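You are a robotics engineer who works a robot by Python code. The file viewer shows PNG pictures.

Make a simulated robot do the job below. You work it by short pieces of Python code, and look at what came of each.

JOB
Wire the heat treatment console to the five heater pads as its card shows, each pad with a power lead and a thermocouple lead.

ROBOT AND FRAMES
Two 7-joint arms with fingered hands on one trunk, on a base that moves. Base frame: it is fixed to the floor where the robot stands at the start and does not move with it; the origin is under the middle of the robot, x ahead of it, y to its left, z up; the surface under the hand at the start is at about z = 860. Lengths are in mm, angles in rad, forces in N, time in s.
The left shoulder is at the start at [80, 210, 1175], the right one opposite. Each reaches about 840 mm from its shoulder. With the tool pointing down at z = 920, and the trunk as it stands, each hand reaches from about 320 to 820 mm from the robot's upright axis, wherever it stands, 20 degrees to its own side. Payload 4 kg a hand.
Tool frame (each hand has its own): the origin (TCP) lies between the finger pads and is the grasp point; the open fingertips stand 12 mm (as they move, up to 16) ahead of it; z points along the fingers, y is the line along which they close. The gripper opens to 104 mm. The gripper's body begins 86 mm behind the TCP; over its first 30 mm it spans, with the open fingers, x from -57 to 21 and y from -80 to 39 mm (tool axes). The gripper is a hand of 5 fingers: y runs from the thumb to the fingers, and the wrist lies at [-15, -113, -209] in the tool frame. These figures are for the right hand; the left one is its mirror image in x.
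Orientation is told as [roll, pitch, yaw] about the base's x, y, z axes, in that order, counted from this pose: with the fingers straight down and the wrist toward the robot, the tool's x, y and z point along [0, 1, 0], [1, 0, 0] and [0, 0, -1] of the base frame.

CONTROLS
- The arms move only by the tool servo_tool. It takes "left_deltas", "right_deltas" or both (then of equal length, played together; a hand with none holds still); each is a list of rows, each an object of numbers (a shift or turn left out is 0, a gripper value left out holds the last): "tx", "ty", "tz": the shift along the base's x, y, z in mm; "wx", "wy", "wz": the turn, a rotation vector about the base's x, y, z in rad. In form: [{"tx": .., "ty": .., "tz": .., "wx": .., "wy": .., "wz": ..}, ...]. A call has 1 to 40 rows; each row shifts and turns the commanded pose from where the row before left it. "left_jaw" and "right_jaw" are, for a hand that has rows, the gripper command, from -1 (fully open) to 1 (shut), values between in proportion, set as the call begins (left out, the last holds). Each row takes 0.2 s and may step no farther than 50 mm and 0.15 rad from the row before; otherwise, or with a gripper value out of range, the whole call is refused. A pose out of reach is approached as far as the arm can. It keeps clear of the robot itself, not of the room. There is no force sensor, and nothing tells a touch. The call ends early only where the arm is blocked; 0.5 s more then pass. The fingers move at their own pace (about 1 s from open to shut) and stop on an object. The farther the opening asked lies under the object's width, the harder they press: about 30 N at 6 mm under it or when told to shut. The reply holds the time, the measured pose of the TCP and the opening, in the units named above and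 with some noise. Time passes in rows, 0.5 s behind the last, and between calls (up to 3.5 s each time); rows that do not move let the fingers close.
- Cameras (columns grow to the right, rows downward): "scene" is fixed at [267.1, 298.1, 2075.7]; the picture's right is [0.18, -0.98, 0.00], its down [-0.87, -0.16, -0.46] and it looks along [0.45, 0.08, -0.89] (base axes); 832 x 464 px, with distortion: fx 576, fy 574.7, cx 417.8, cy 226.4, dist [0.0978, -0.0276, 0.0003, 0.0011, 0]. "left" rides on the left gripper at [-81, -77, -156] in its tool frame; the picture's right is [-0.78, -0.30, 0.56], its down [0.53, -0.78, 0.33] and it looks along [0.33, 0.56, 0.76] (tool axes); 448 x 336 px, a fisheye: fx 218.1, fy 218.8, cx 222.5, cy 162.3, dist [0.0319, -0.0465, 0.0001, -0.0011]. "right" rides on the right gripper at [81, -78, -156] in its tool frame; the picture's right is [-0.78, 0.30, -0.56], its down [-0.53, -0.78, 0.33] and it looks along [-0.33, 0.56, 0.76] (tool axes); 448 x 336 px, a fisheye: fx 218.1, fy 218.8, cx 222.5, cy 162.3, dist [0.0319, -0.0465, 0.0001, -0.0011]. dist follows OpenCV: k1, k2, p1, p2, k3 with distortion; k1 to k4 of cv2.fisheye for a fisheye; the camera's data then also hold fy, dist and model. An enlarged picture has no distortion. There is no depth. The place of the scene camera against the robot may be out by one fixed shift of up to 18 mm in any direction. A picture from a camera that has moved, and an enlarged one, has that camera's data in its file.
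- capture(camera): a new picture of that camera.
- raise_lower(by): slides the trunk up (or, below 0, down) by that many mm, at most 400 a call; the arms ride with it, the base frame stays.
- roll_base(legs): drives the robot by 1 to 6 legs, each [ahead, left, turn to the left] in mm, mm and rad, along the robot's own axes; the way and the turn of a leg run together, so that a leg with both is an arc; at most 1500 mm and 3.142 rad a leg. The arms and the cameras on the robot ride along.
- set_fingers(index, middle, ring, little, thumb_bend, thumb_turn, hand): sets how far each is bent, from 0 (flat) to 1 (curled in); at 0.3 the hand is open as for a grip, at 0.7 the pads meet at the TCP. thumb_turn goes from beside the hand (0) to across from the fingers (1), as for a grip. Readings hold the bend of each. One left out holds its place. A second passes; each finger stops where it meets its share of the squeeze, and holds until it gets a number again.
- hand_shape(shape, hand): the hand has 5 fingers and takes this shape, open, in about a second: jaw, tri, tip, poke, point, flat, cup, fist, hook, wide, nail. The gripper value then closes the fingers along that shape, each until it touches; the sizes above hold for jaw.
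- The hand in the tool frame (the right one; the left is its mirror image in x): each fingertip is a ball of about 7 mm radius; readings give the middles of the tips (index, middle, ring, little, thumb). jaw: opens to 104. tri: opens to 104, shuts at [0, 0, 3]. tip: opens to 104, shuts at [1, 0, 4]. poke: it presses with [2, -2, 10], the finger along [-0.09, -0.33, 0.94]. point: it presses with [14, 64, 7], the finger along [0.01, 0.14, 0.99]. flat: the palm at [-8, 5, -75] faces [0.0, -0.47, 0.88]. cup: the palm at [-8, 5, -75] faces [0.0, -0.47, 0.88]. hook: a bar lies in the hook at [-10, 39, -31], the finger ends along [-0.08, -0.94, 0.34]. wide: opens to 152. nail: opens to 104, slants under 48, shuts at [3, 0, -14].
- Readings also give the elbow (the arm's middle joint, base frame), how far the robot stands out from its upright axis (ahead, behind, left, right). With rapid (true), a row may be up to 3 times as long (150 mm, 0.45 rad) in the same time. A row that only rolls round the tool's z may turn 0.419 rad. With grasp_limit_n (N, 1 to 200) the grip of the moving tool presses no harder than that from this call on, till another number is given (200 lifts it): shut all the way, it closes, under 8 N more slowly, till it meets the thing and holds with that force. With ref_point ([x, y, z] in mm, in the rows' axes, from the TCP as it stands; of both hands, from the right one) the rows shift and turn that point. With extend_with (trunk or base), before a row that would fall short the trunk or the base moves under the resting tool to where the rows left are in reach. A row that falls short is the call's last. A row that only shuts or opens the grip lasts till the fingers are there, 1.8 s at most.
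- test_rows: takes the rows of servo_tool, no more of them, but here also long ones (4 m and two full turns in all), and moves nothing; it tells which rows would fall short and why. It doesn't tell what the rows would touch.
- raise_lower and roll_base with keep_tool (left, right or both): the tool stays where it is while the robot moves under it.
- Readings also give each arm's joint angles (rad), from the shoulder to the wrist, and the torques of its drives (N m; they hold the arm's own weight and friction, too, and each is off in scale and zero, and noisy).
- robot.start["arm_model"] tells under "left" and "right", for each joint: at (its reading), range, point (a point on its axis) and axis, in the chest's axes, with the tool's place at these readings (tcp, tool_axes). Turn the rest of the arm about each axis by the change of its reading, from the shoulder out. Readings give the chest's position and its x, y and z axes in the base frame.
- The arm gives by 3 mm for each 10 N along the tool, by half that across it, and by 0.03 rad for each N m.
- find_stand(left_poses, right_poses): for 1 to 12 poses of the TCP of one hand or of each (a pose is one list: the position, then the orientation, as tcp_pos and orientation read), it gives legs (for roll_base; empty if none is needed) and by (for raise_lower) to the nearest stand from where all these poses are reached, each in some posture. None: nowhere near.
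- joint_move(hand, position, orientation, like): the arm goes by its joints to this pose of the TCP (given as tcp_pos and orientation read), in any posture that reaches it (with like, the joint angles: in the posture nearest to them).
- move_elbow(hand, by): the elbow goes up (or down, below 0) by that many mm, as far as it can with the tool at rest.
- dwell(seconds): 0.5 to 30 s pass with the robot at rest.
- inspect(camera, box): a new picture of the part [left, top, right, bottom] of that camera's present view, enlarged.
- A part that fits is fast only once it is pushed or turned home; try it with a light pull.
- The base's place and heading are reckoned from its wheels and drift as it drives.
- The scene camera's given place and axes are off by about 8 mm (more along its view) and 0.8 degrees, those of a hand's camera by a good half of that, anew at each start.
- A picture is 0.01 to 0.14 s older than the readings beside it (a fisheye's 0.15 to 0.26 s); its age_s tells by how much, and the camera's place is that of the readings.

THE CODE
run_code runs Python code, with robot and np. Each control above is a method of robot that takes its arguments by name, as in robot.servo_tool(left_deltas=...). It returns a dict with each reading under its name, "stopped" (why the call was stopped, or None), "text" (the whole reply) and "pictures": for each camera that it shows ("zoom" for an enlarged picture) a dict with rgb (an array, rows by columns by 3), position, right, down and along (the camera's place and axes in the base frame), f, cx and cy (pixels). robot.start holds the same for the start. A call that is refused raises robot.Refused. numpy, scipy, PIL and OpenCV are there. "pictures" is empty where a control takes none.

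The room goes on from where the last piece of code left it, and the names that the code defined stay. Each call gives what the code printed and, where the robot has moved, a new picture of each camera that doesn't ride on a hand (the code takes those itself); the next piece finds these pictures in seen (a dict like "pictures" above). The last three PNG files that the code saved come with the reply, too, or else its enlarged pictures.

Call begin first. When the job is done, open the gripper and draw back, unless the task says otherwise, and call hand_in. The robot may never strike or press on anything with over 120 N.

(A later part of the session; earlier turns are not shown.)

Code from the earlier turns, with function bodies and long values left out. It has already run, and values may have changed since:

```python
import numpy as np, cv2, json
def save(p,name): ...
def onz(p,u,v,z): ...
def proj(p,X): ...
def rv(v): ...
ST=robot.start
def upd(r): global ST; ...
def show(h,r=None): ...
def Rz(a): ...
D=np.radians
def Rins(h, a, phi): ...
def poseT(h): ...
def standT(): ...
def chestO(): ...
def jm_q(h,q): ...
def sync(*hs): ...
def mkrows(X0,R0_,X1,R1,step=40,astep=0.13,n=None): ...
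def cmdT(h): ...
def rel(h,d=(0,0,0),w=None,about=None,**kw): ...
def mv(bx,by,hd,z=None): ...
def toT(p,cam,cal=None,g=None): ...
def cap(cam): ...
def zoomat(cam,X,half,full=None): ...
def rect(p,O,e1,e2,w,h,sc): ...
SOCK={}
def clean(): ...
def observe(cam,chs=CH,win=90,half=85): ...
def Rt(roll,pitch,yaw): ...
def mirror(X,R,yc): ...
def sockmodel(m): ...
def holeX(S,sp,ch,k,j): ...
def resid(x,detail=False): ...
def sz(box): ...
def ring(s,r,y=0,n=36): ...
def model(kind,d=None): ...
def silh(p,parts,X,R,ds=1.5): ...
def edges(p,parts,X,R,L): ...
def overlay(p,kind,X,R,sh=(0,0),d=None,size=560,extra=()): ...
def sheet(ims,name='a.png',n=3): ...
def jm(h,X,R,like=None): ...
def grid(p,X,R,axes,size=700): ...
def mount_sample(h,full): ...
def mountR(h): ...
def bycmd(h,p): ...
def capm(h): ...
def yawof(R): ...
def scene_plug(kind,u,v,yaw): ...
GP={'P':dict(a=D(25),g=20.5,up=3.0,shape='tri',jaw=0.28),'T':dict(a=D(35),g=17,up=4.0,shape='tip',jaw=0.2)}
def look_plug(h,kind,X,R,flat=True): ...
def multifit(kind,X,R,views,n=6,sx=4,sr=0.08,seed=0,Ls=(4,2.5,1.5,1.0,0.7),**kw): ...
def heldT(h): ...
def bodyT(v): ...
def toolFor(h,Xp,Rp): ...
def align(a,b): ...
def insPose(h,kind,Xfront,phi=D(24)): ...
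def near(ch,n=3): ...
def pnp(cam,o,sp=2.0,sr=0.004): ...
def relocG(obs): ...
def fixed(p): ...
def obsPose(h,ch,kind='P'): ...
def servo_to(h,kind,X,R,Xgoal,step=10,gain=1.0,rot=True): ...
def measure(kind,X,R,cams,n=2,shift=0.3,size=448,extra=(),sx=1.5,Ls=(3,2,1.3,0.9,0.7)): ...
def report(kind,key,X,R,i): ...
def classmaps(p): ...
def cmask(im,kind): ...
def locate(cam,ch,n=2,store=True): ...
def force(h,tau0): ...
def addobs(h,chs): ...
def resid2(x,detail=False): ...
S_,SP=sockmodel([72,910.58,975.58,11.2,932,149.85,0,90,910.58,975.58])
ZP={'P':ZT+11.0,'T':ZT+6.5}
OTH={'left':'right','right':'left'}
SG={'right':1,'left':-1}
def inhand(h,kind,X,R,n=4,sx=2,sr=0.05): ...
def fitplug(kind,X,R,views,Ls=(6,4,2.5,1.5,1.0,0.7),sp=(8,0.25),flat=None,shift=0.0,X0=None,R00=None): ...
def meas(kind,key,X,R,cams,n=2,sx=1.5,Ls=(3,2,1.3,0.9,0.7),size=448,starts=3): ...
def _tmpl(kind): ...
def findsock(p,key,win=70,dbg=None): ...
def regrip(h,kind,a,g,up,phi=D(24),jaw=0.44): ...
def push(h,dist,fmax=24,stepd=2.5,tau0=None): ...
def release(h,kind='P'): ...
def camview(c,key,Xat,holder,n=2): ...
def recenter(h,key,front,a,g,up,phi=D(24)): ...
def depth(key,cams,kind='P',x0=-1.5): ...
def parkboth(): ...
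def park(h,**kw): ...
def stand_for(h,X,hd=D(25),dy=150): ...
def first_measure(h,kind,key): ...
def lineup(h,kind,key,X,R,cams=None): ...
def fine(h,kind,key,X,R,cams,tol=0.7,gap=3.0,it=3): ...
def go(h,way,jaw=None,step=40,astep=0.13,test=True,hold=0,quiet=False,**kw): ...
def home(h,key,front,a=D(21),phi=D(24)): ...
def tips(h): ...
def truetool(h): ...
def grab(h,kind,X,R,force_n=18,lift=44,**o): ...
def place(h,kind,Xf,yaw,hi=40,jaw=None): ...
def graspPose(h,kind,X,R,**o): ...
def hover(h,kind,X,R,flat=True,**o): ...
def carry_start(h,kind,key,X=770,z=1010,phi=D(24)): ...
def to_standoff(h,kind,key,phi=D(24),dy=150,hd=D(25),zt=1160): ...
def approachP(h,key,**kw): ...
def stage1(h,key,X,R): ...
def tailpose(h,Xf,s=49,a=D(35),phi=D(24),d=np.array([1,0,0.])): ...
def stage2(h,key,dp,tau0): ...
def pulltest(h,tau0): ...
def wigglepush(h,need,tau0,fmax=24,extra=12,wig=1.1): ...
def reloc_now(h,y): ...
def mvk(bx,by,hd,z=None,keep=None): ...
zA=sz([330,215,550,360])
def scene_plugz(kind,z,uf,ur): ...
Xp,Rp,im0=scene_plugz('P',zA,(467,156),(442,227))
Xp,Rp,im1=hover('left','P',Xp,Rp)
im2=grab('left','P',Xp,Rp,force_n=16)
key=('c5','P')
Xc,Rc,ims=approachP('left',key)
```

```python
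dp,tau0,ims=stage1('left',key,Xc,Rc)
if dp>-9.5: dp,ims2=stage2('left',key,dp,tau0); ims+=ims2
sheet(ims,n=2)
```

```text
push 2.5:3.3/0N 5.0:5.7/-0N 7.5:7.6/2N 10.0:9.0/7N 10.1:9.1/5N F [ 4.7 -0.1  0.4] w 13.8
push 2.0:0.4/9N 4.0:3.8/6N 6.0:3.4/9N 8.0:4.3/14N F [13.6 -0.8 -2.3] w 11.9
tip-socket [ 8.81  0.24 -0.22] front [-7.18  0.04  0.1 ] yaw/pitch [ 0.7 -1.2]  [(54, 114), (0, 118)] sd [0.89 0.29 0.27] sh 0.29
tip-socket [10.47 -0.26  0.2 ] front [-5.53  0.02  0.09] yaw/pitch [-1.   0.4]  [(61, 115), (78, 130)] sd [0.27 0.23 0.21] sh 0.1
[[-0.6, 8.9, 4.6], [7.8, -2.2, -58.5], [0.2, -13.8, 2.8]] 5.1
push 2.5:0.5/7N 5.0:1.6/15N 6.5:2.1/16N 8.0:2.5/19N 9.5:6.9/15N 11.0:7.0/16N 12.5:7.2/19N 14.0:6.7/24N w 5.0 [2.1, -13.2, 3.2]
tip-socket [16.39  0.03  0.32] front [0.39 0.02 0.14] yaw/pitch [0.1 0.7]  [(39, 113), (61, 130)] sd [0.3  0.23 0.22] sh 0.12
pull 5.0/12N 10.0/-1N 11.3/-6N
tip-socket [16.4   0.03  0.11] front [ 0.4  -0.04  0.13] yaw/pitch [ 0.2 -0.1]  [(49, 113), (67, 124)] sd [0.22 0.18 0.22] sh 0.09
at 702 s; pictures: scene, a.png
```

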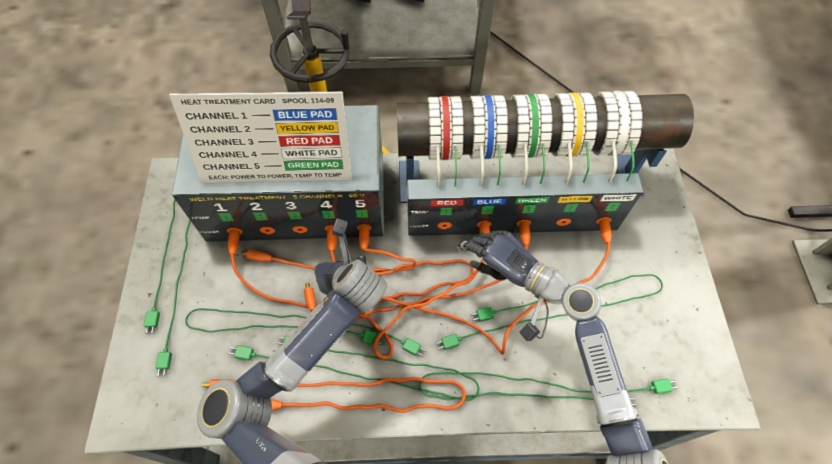

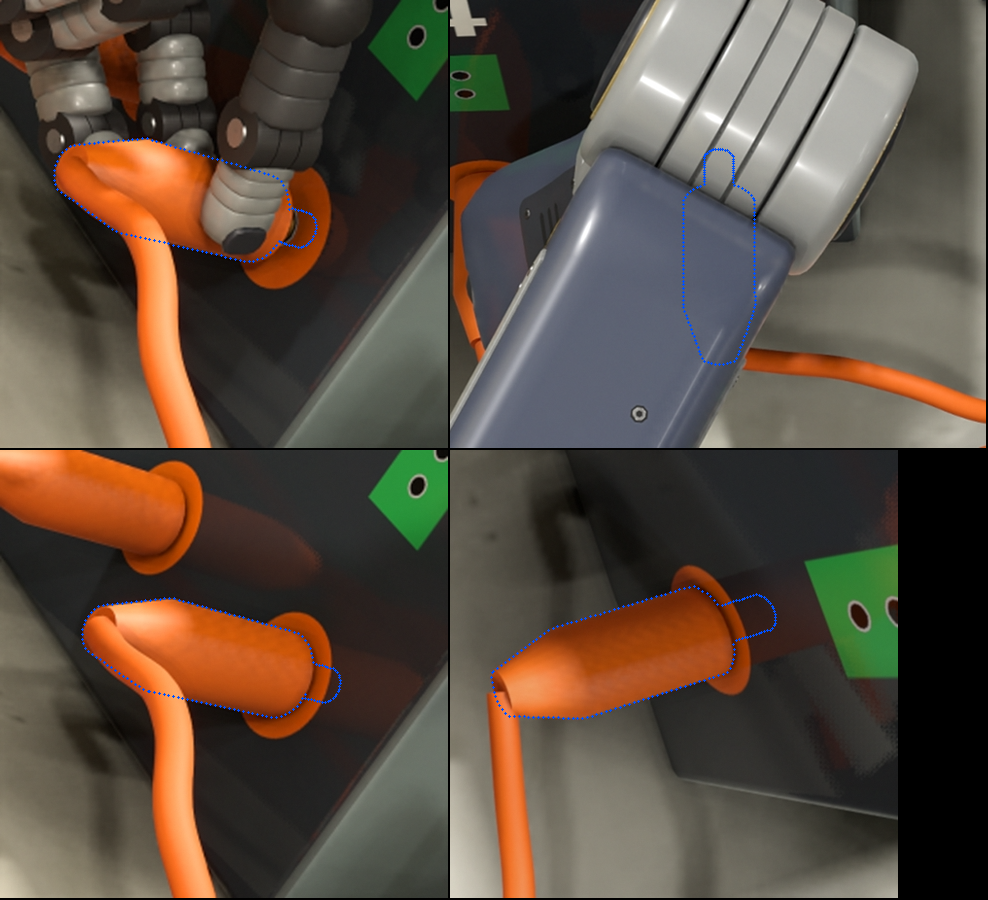

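```python
parkboth(); mvk(160,700,D(25),1160); go('right',[(bodyT([300,-400,-60]),None)]); zB=sz([215,215,435,360]); save(zB,'a.png'); zA=sz([330,215,550,360]); save(zA,'b.png')
```

```text
stand [ 156.243  694.581    0.431 1160.1  ]
at 719 s; pictures: scene, a.png, b.png
```

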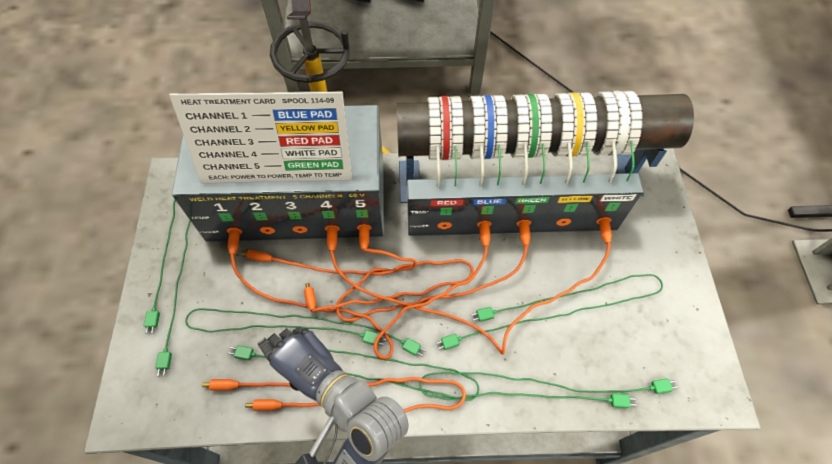

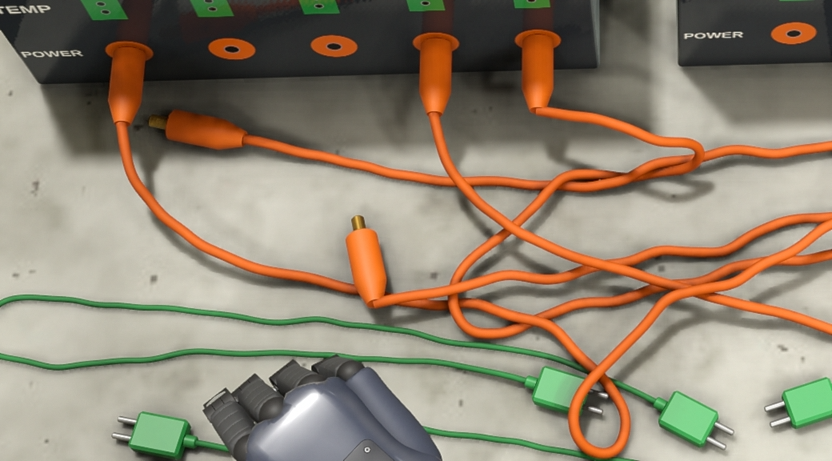

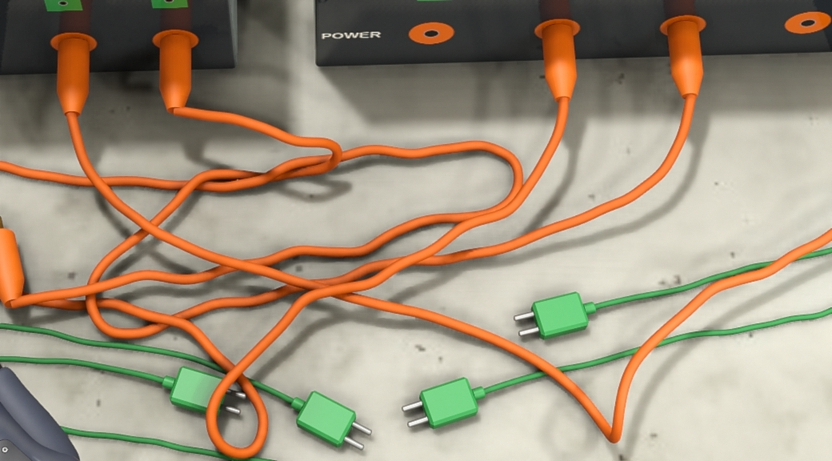

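```python
Xp,Rp,im0=scene_plugz('P',zB,(168,125),(246,139))
upd(robot.hand_shape(shape='tri',hand='right'))
go('right',[([790,570,1000],Rz(D(76))@Rins('right',D(18),0))],jaw=0.42,hold=2); reloc_now('right',560)
Xp,Rp,im1=hover('right','P',Xp,Rp); show('right')
go('left',[([790,800,1000],Rt(0,-0.8,-1.2))],hold=2); lz=zoomat('left',[900,580,910],80)
sheet([im0,im1,lz['rgb']])
```

```text
scene plug [893.376 596.47  871.591] 75.81768630623641 [(108, 127)]
reloc [-0.007  3.1   -2.646] [5] cost 1.2
hover [ 1.689 -1.695 -0.078] 0.2 [(66, 134)]
tracking error right [-6.563  2.753  4.499]
hover2 [ 2.001  0.492 -0.001] [(57, 134)] at [897.067 595.268 871.512] [0.241 0.97  0.001]
right tcp [750.6, 717.4, 907.0] ori [0.311, -0.033, -0.066] w 28.8 q [0.918, 0.852, -0.733, 1.388, 0.436, -1.295, 0.686]
tracking error left [-7.381  1.717  2.9  ]
at 731 s; pictures: scene, a.png
```

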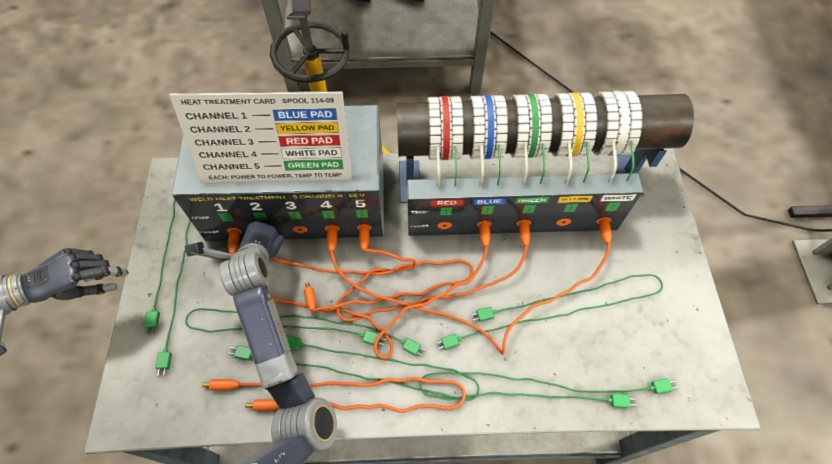

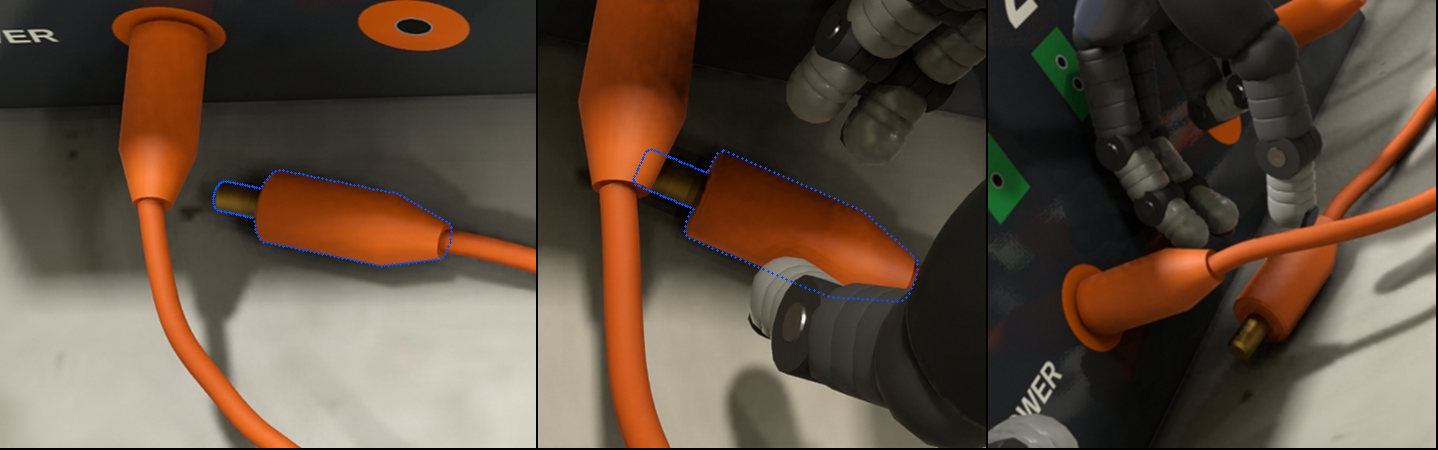

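```python
tau_c=np.array(ST['right_joint torques'])
rel('right',(-25,-3,10),step=8,hold=2); print('force was',-force('right',tau_c)); print(poseT('right')[0]-cmdT('right')[0],poseT('left')[0]-cmdT('left')[0],standT())
o=observe('scene',['c3','c4','c5','red'],win=50)
for ch,k,j,uv,raw in o: 
    p=toT(raw,'scene'); print(ch,k,((proj(p,holeX(SOCK,SP,ch,k,j))[0]-uv)/raw['f']*1300).round(2),end='; ')
clean(); sheet([zoomat('left',[900,580,910],80)['rgb']])
```

```text
force was [26.096 -1.415 -8.106]
[ 0.728  0.662 -1.001] [-2.805  0.107  0.1  ] (np.float64(153.61083226587021), np.float64(697.792036647587), np.float64(0.43756694884660596), 1159.5)
c3 P [-0.02  0.06]; c3 T [-0.07  0.07]; c3 T [-0.07  0.04]; c4 T [0.03 0.09]; c4 T [0.05 0.1 ]; c5 T [0.02 0.  ]; c5 T [ 0.03 -0.  ]; red P [ 0.12 -0.08]; red T [0.11 0.  ]; red T [ 0.11 -0.01];
at 733 s; pictures: scene, a.png
```

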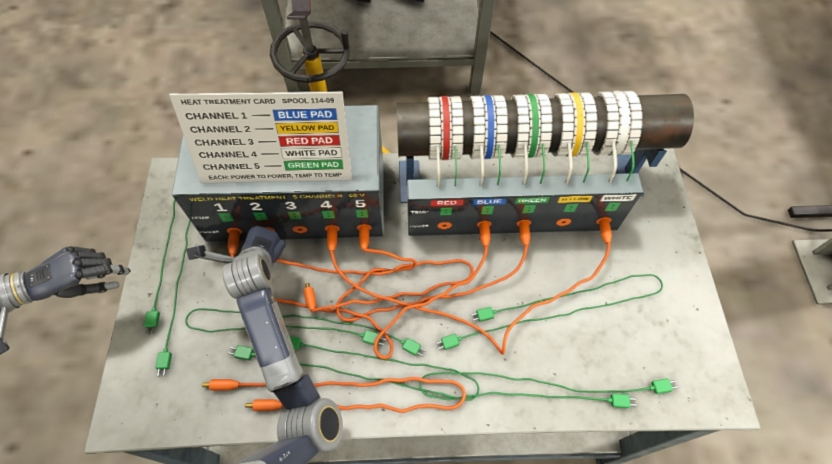

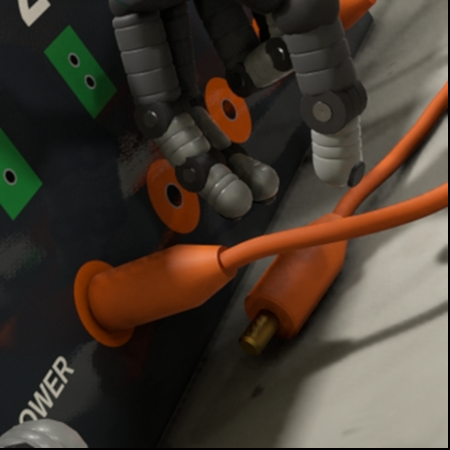

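```python
EVENTS=['right knuckles pressed console front ~26 N during hover; console unmoved']
rel('right',(-50,-30,70),step=20); upd(robot.hand_shape(shape='tip',hand='right'))
A=onz(zB,285,148,868); B=onz(zB,320,156,867); print(A,B); yw=np.arctan2(A[1]-B[1],A[0]-B[0]); print(np.degrees(yw))
P0=(A+B)/2; P0[2]=871.3; Rg=Rz(yw)@Rins('right',D(25),0)
go('right',[(P0+[-10,0,70],Rg)],jaw=0.66,step=20); go('right',[(P0+[0,0,25],Rg)],step=10,hold=2)
z=bycmd('right',zoomat('right',P0,55)); im=cv2.resize(z['rgb'],(672,672))
for X_ in (A,B): cv2.drawMarker(im,tuple((proj(z,X_)[0]*1.5).astype(int).tolist()),(0,0,255),cv2.MARKER_CROSS,12,2)
sheet([im,cv2.resize(zoomat('left',[890,520,900],80)['rgb'],(672,672))]); print(poseT('right')[0]-cmdT('right')[0])
```

```text
[873.626 514.641 868.   ] [867.017 489.543 867.   ]
75.24767183468263
[-0.013  1.305  0.2  ]
at 738 s; pictures: scene, a.png
```

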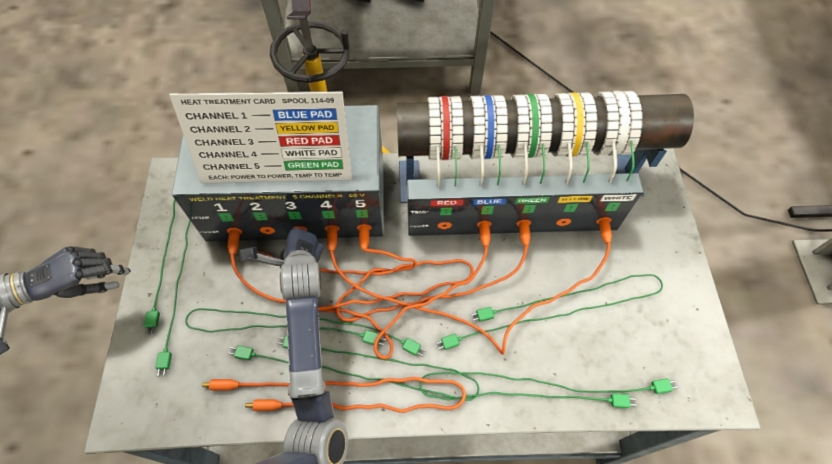

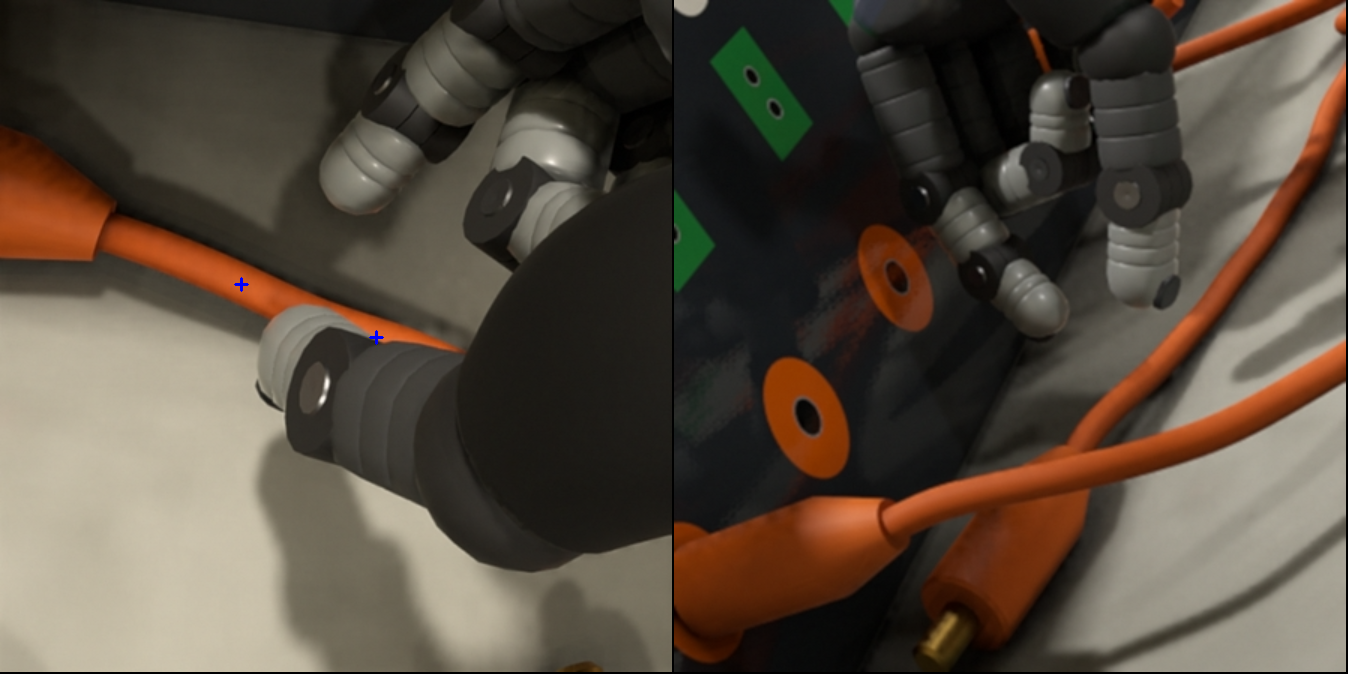

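```python
tau0=np.array(ST['right_joint torques']); go('right',[(P0+[0,0,6],Rg)],step=8); go('right',[(P0,Rg)],step=3,hold=1); print(force('right',tau0),poseT('right')[0]-P0)
rel('right',jaw=1.0,hold=3,grasp_limit_n=8); print(tips('right'))
rel('right',(-3,-3,10),step=5); rel('right',(-8,-22,3),step=8); rel('right',(-32,12,-3),step=8,w=[0,0,0.15]); rel('right',(0,0,-8),step=4,hold=1)
rel('right',jaw=0.6,hold=3); rel('right',(0,0,70),step=12); rel('right',(-160,60,90))
zB=sz([215,215,435,360]); save(zB,'a.png')
```

```text
[-0.262  0.909 -1.909] [-0.172  2.05   2.9  ]
[[0.9, 6.6, 4.9], [-9.3, -3.7, -50.9], [1.0, -9.8, 4.1]]
at 750 s; pictures: scene, a.png
```

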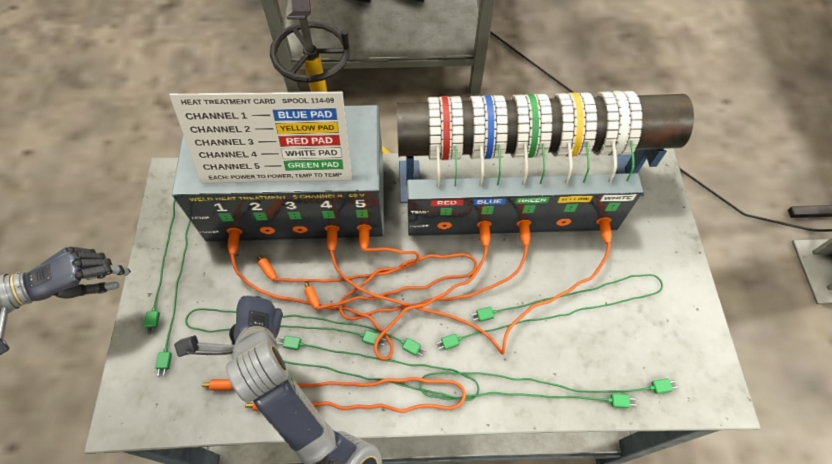

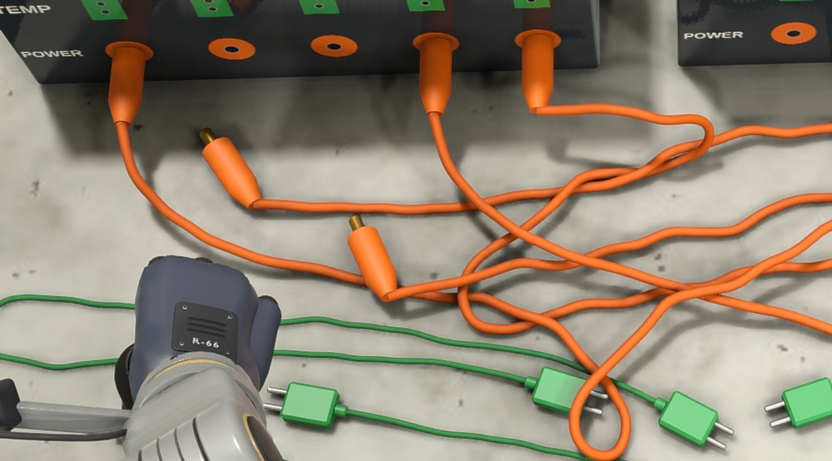

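```python
Xp,Rp,im0=scene_plugz('P',zB,(214,147),(254,204))
Xp,Rp,im1=hover('right','P',Xp,Rp); show('right')
im2=grab('right','P',Xp,Rp,force_n=16); sheet([im0,im1,im2])
```

```text
scene plug [874.398 563.266 871.575] 35.06482875753963 [(112, 119)]
hover [-1.898  0.289 -0.149] -0.0 [(94, 135)]
hover2 [0.483 0.067 0.083] [(80, 135)] at [872.983 563.622 871.509] [0.82  0.572 0.001]
right tcp [727.7, 686.8, 903.3] ori [0.311, -0.003, -0.768] w 31.2 q [0.972, 1.0, -1.124, 1.508, 0.248, -1.658, 1.646]
down [1.71  1.172 1.816] [ 2.334 -0.247 -4.923]
w 17.2 [1.378 1.033 1.816]
tips [[9.0, 12.9, 4.4], [-7.1, 15.5, 4.3], [-1.5, -16.8, 3.0]]
in hand [16.9 -2.1 10.2] dir [ 0.945 -0.078  0.317] tilt 18.5 moved [-2.6  0.8 -2.4] [(94, 134)] w 15.8
at 762 s; pictures: scene, a.png
```

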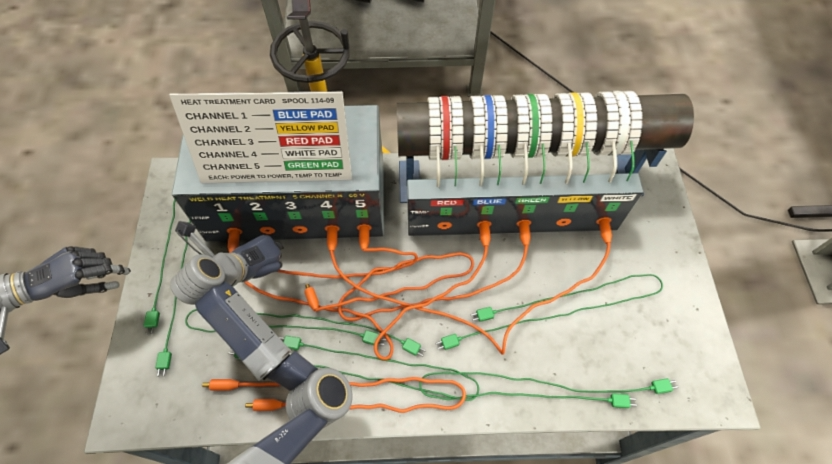

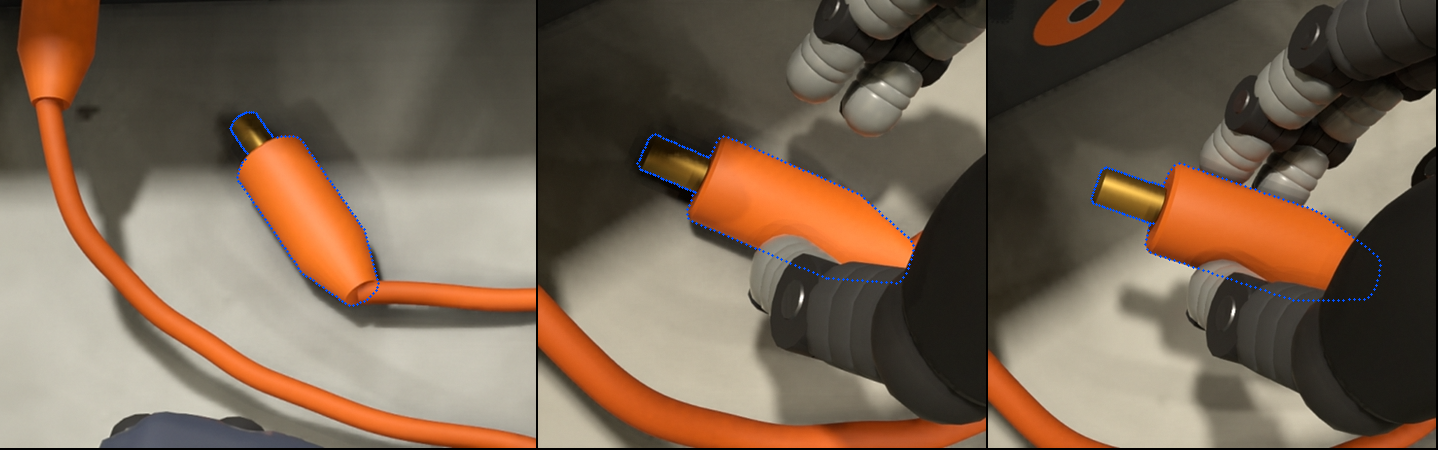

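```python
key=('c3','P'); rel('right',(-25,0,20),step=15); park('left')
Xc,Rc,ims=approachP('right',key); sheet(ims)
```

```text
stand [ 163.508  630.229    0.44  1160.1  ]
q [ 0.962  1.124 -0.991  1.473  0.628 -2.009  2.314]
reloc [-0.002 -1.475  0.481] [8] cost 0.5
in hand [17.2 -2.4 10.5] dir [ 0.95  -0.055  0.309] tilt 18.0 moved [ 0.3  0.3 -0.1] [(85, 134)] w 15.4
tip-socket [-76.74  -2.54  26.7 ] front [-92.73  -2.14  26.39] yaw/pitch [-1.4  1.1]  [(85, 133), (93, 132), (0, 124)] sd [0.2  0.22 0.27] sh 0.28
   sig [('right', 0.25), ('left', 0.25), ('scene', 0.25)]
tip-socket [-41.78  -0.94   1.38] front [-57.77  -0.6    1.19] yaw/pitch [-1.2  0.7]  [(92, 132), (104, 124), (0, 122)] sd [0.2  0.22 0.27] sh 0.21
   sig [('right', 0.25), ('left', 0.25), ('scene', 0.25)]
tip-socket [-5.69  1.52  1.3 ] front [-21.68   0.8    1.05] yaw/pitch [2.6 0.9]  [(35, 132), (71, 120), (9, 120)] sd [0.5  0.26 0.51] sh 0.91
   sig [('right', 1.2), ('left', 0.5), ('scene', 0.25)]
camera at full depth X 959 z 1101
tip-socket [-2.45 -0.88 -0.32] front [-18.45  -0.74  -0.17] yaw/pitch [-0.5 -0.5]  [(11, 132), (68, 117), (0, 120)] sd [0.71 0.77 0.51] sh 1.82
   sig [('right', 1.2), ('left', 0.25), ('scene', 0.25)]
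tip-socket [-2.36  0.18 -0.62] front [-18.36   0.32  -0.48] yaw/pitch [-0.5 -0.5]  [(11, 132), (68, 116), (0, 119)] sd [0.71 0.76 0.51] sh 1.29
   sig [('right', 1.2), ('left', 0.25), ('scene', 0.25)]
at 782 s; pictures: scene, a.png
```

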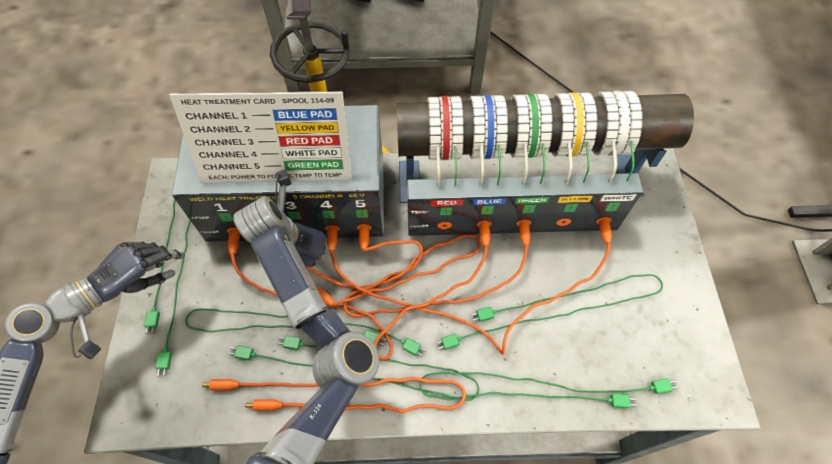

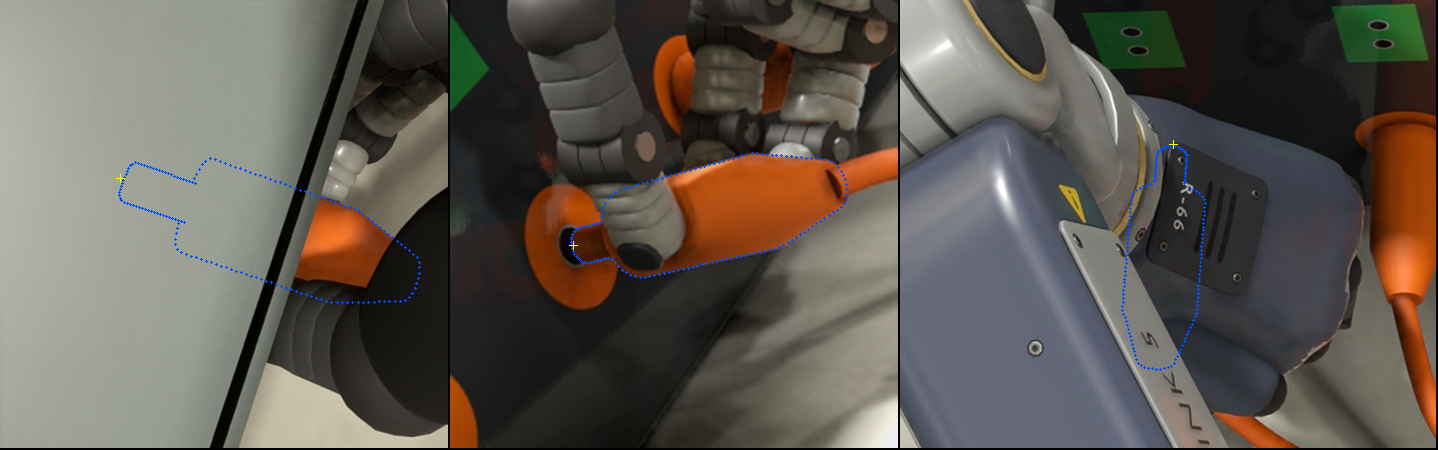

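```python
def stage1(h,key,X,R,console=False):
    e=X+R[:,0]*16-SOCK[key]; rel(h,(0,-e[1]*0.7,-e[2]*0.7),test=False); cx=cap(h)['position'][0]-e[0]+16
    tau0,dn,F=push(h,-e[0]+7,fmax=9)
    if F[0]>9: print('early resistance'); dp,ims=depth(key,[OTH[h],'scene']); return dp,tau0,ims
    if console and cx>950:
        rel(h,hold=1,grasp_limit_n=6,test=False); Xt,Rt_=cmdT(h); piv=Xt+Rt_@[0,-1.5,4.2]; da=np.clip((cx-943)/185,0,0.12)
        rel(h,(0.5,0,0),w=Rt_[:,1]*da*SG[h],about=piv,astep=0.025,hold=1,test=False); print('camera now',cap(h)['position'],force(h,tau0))
    rel(h,hold=1,grasp_limit_n=24,test=False)
    push(h,9,fmax=12.5,stepd=2,tau0=tau0); print('camera',cap(h)['position'])
    dp,ims=depth(key,[OTH[h],'scene']); return dp,tau0,ims
print((rv(cmdT('right')[1][:,1]*0.1)@cmdT('right')[1]).T@[1,0,0],cmdT('right')[1].T@[1,0,0])
assert ((rv(cmdT('right')[1][:,1]*0.1)@cmdT('right')[1]).T@[1,0,0])[2]>(cmdT('right')[1].T@[1,0,0])[2]
dp,tau0,ims=stage1('right',key,Xc,Rc,console=True)
if dp>-9.5: dp,ims2=stage2('right',key,dp,tau0); ims+=ims2
sheet(ims,n=2)
```

```text
[ 0.925 -0.094  0.369] [ 0.957 -0.094  0.275]
push 2.5:1.7/0N 5.0:5.3/2N 7.5:6.8/3N 9.4:7.1/3N F [ 2.9 -0.7  0.6] w 14.4
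camera now [ 933.921  470.051 1105.569] [ 2.441 -0.381 -0.415]
push 2.0:2.8/6N 4.0:5.1/3N 6.0:5.4/3N 8.0:6.8/8N 9.0:6.9/9N F [8.9 0.7 0.7] w 13.0
camera [ 941.341  468.906 1105.041]
tip-socket [10.09 -0.06 -0.34] front [-5.9   0.03  0.06] yaw/pitch [-0.3 -1.4]  [(59, 114), (0, 119)] sd [0.74 0.28 0.23] sh 0.03
tip-socket [10.55 -0.13 -0.07] front [-5.45  0.08 -0.03] yaw/pitch [-0.8 -0.2]  [(52, 114), (67, 130)] sd [0.24 0.18 0.21] sh 0.05
[[1.3, 10.2, 4.4], [-7.7, -2.1, -57.7], [0.0, -11.8, 3.7]] 4.3
push 2.5:0.5/9N 5.0:0.0/13N 6.5:1.4/16N 8.0:1.9/18N 9.5:5.4/13N 11.0:5.6/18N 12.5:5.7/17N 14.0:6.5/22N w 3.3 [-2.1, -10.6, 3.2]
tip-socket [16.18  0.18  0.24] front [0.18 0.03 0.02] yaw/pitch [0.5 0.8]  [(38, 114), (63, 129)] sd [0.33 0.23 0.22] sh 0.15
pull 5.0/11N 10.0/2N 12.5/-2N 13.7/-7N
tip-socket [15.89  0.   -0.02] front [-0.11 -0.09 -0.1 ] yaw/pitch [0.3 0.3]  [(48, 114), (70, 125)] sd [0.23 0.18 0.22] sh 0.16
at 817 s; pictures: scene, a.png
```

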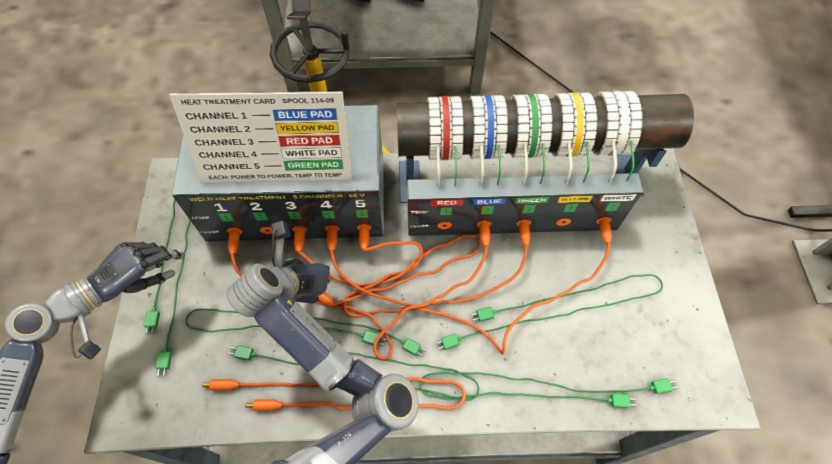

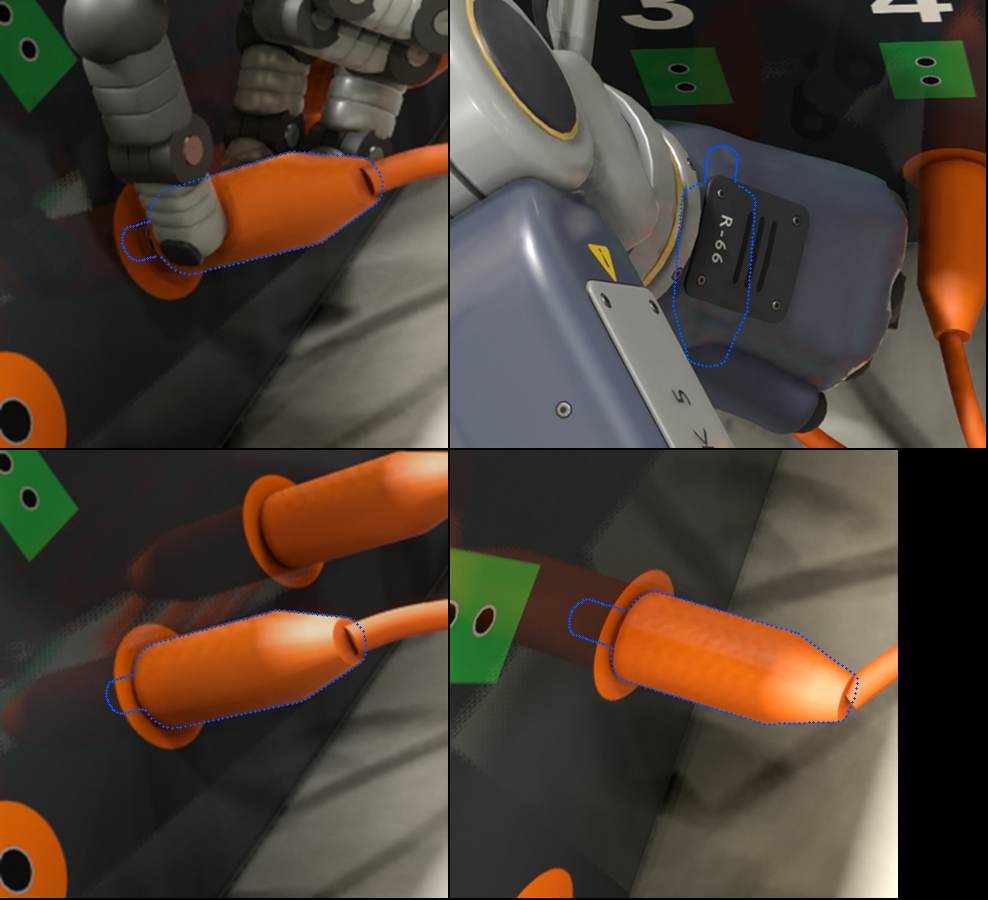

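```python
def tuck(h): 
    s=1 if h=='left' else -1; X,R=cmdT(h)
    if X[2]<1030 or X[0]>830: go(h,[([min(X[0],800),X[1],max(X[2],1040)],None)])
    go(h,[(bodyT([300,s*400,-60]),Rz(standT()[2])@Rt(0,-0.7,-s*0.4))])
tuck('right'); tuck('left'); zB=sz([270,225,430,345]); save(zB,'a.png'); zA=sz([330,215,550,360]); save(zA,'b.png')
```

```text
at 828 s; pictures: scene, a.png, b.png
```

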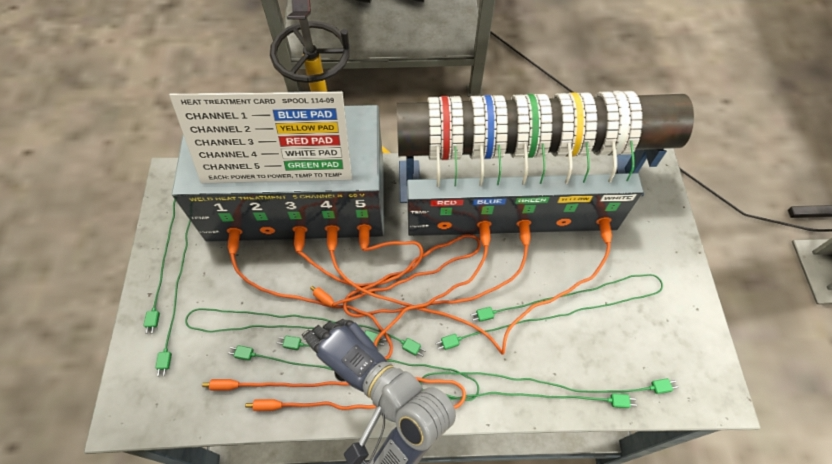

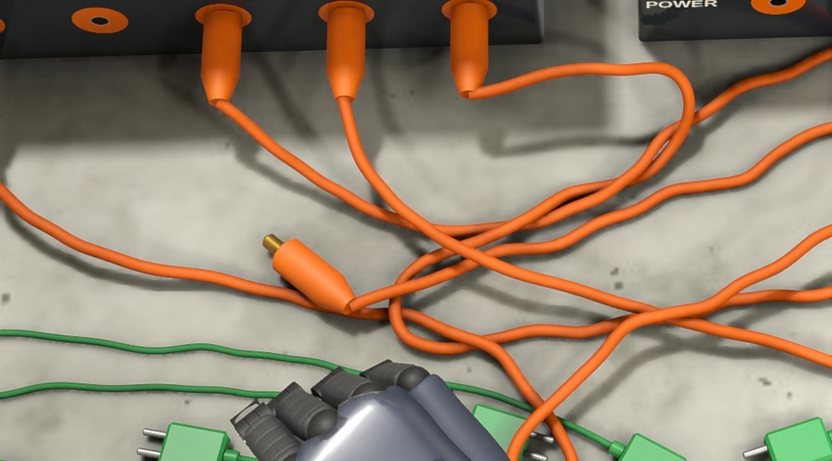

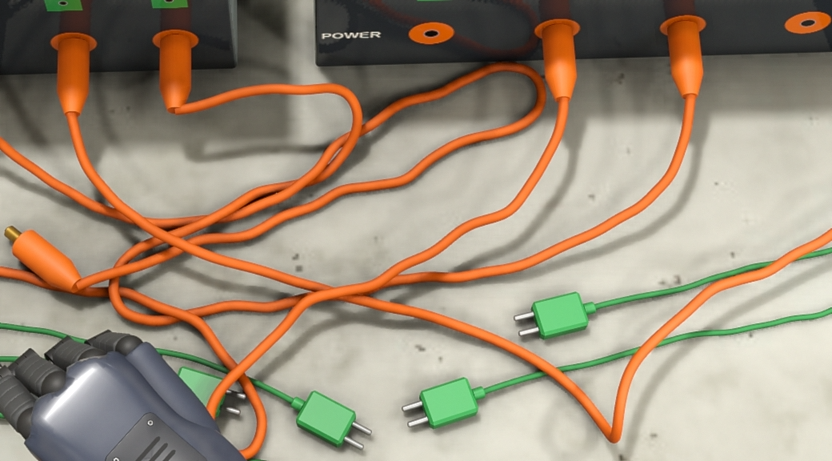

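```python
Xp,Rp,im0=scene_plugz('P',zB,(283,252),(350,306))
GP['P'].update(a=D(15),g=20.5,up=1.0,jaw=0.42)
Xp,Rp,im1=hover('right','P',Xp,Rp); show('right')
im2=grab('right','P',Xp,Rp,force_n=16,lift=25); sheet([im0,im1,im2])
```

```text
scene plug [797.14  438.406 871.585] 49.22914478718246 [(75, 124)]
hover [1.062 3.041 0.153] 2.6 [(77, 134)]
hover2 [ 0.659 -0.365  0.023] [(76, 133)] at [798.861 441.082 871.761] [ 0.612  0.791 -0.001]
right tcp [683.5, 546.3, 900.9] ori [0.258, 0.0, -0.474] w 30.7 q [1.258, 0.679, -0.951, 1.841, 0.208, -1.62, 1.026]
down [ 0.963 -4.31   3.31 ] [ 0.599 -0.244 -4.342]
w 15.0 [ 0.96 -3.8   3.21]
tips [[9.5, 13.0, 3.8], [-8.5, 10.7, 4.5], [-0.2, -16.9, 3.4]]
in hand [19.4 -1.7 12.1] dir [ 0.842 -0.051  0.537] tilt 32.5 moved [-0.5  2.1 -4.7] [(93, 133)] w 11.7
at 842 s; pictures: scene, a.png
```

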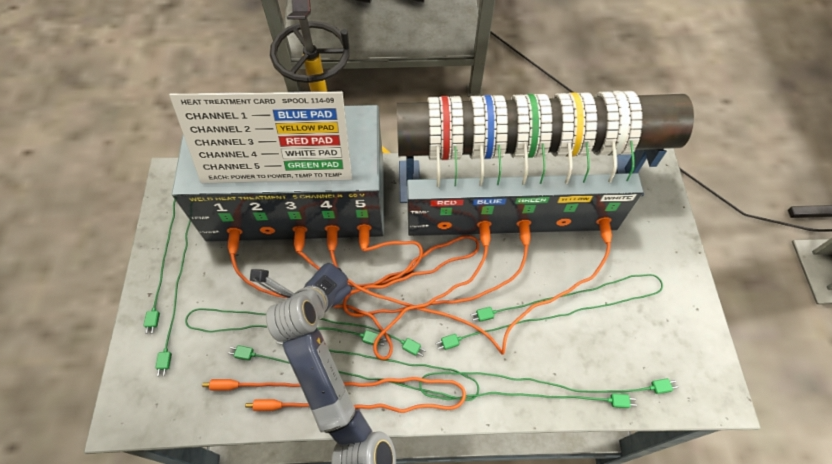

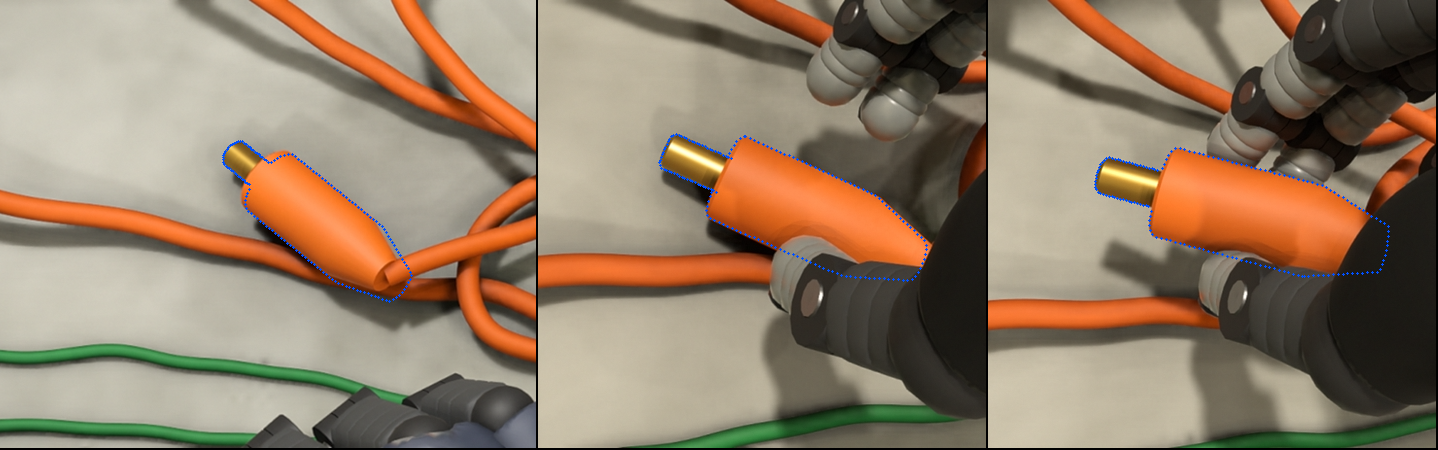

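```python
tau0=np.array(ST['right_joint torques'])
rel('right',(-5,60,25),step=12); rel('right',(-10,110,10),step=15,hold=1); print(tips('right'),ST['right_gripper_width'])
im=inhand('right','P',*heldT('right'),n=4); sheet([im]); save(sz([215,215,535,380]),'b.png')
```

```text
[[8.1, 12.2, 4.9], [-8.5, 10.7, 4.5], [0.7, -16.7, 3.7]] 11.6
in hand [19.2 -0.6 12.5] dir [ 0.835 -0.007  0.55 ] tilt 33.3 moved [ 0.8 -0.8 -0.5] [(78, 134)] w 11.6
at 845 s; pictures: scene, a.png, b.png
```

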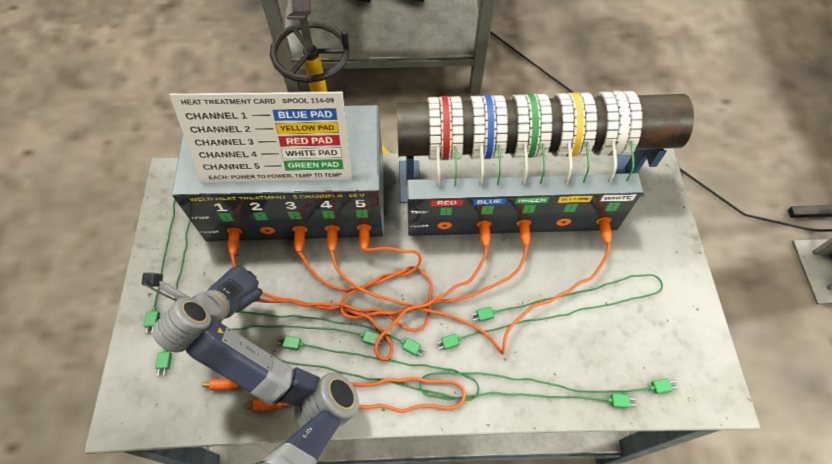

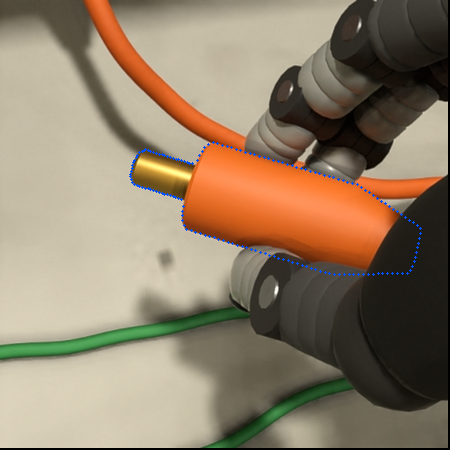

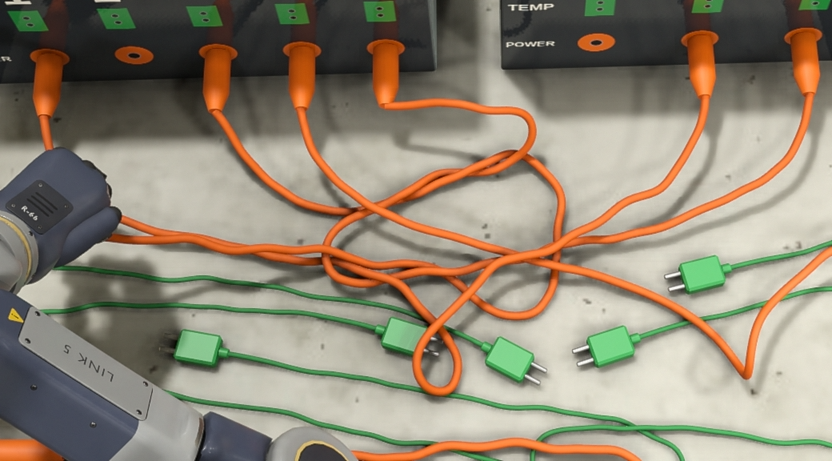

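```python
key=('red','P'); carry_start('right','P',key,X=790,z=1000); park('left')
Xc,Rc,ims=approachP('right',key); sheet(ims)
```

```text
stand [ 158.857  298.568    0.436 1159.9  ]
q [ 1.084  1.089 -1.206  1.684  0.534 -1.819  2.562]
reloc [-0.004 -0.728  2.711] [7] cost 0.4
in hand [19.7 -1.1 14.1] dir [ 0.787 -0.017  0.617] tilt 38.1 moved [ 1.3  0.9 -0.7] [(89, 131)] w 10.9
tip-socket [-74.89   0.29  24.71] front [-90.84  -0.28  25.84] yaw/pitch [ 2. -4.]  [(87, 131), (77, 132), (36, 117)] sd [0.18 0.17 0.27] sh 0.14
   sig [('right', 0.25), ('left', 0.25), ('scene', 0.25)]
tip-socket [-43.34   0.96   1.8 ] front [-59.34   0.87   1.81] yaw/pitch [ 0.3 -0. ]  [(92, 130), (86, 126), (37, 120)] sd [0.2  0.17 0.28] sh 0.26
   sig [('right', 0.25), ('left', 0.25), ('scene', 0.25)]
tip-socket [-4.76  1.29  1.56] front [-20.76   1.18   1.58] yaw/pitch [ 0.4 -0.1]  [(84, 131), (41, 117), (20, 119)] sd [0.21 0.17 0.33] sh 0.34
   sig [('right', 0.25), ('left', 0.25), ('scene', 0.25)]
camera at full depth X 883 z 1101
tip-socket [-1.93  0.93 -0.26] front [-17.93   0.8   -0.31] yaw/pitch [0.5 0.2]  [(79, 131), (40, 117), (15, 119)] sd [0.26 0.23 0.33] sh 0.14
   sig [('right', 0.5), ('left', 0.25), ('scene', 0.25)]
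tip-socket [-2.58  0.16 -0.79] front [-18.58   0.04  -0.8 ] yaw/pitch [0.4 0. ]  [(78, 131), (43, 117), (15, 119)] sd [0.26 0.23 0.32] sh 0.27
   sig [('right', 0.5), ('left', 0.25), ('scene', 0.25)]
tip-socket [-3.65 -0.65 -0.44] front [-19.64  -0.79  -0.43] yaw/pitch [ 0.5 -0. ]  [(78, 131), (45, 117), (15, 119)] sd [0.21 0.18 0.31] sh 0.28
   sig [('right', 0.25), ('left', 0.25), ('scene', 0.25)]
at 865 s; pictures: scene, a.png
```

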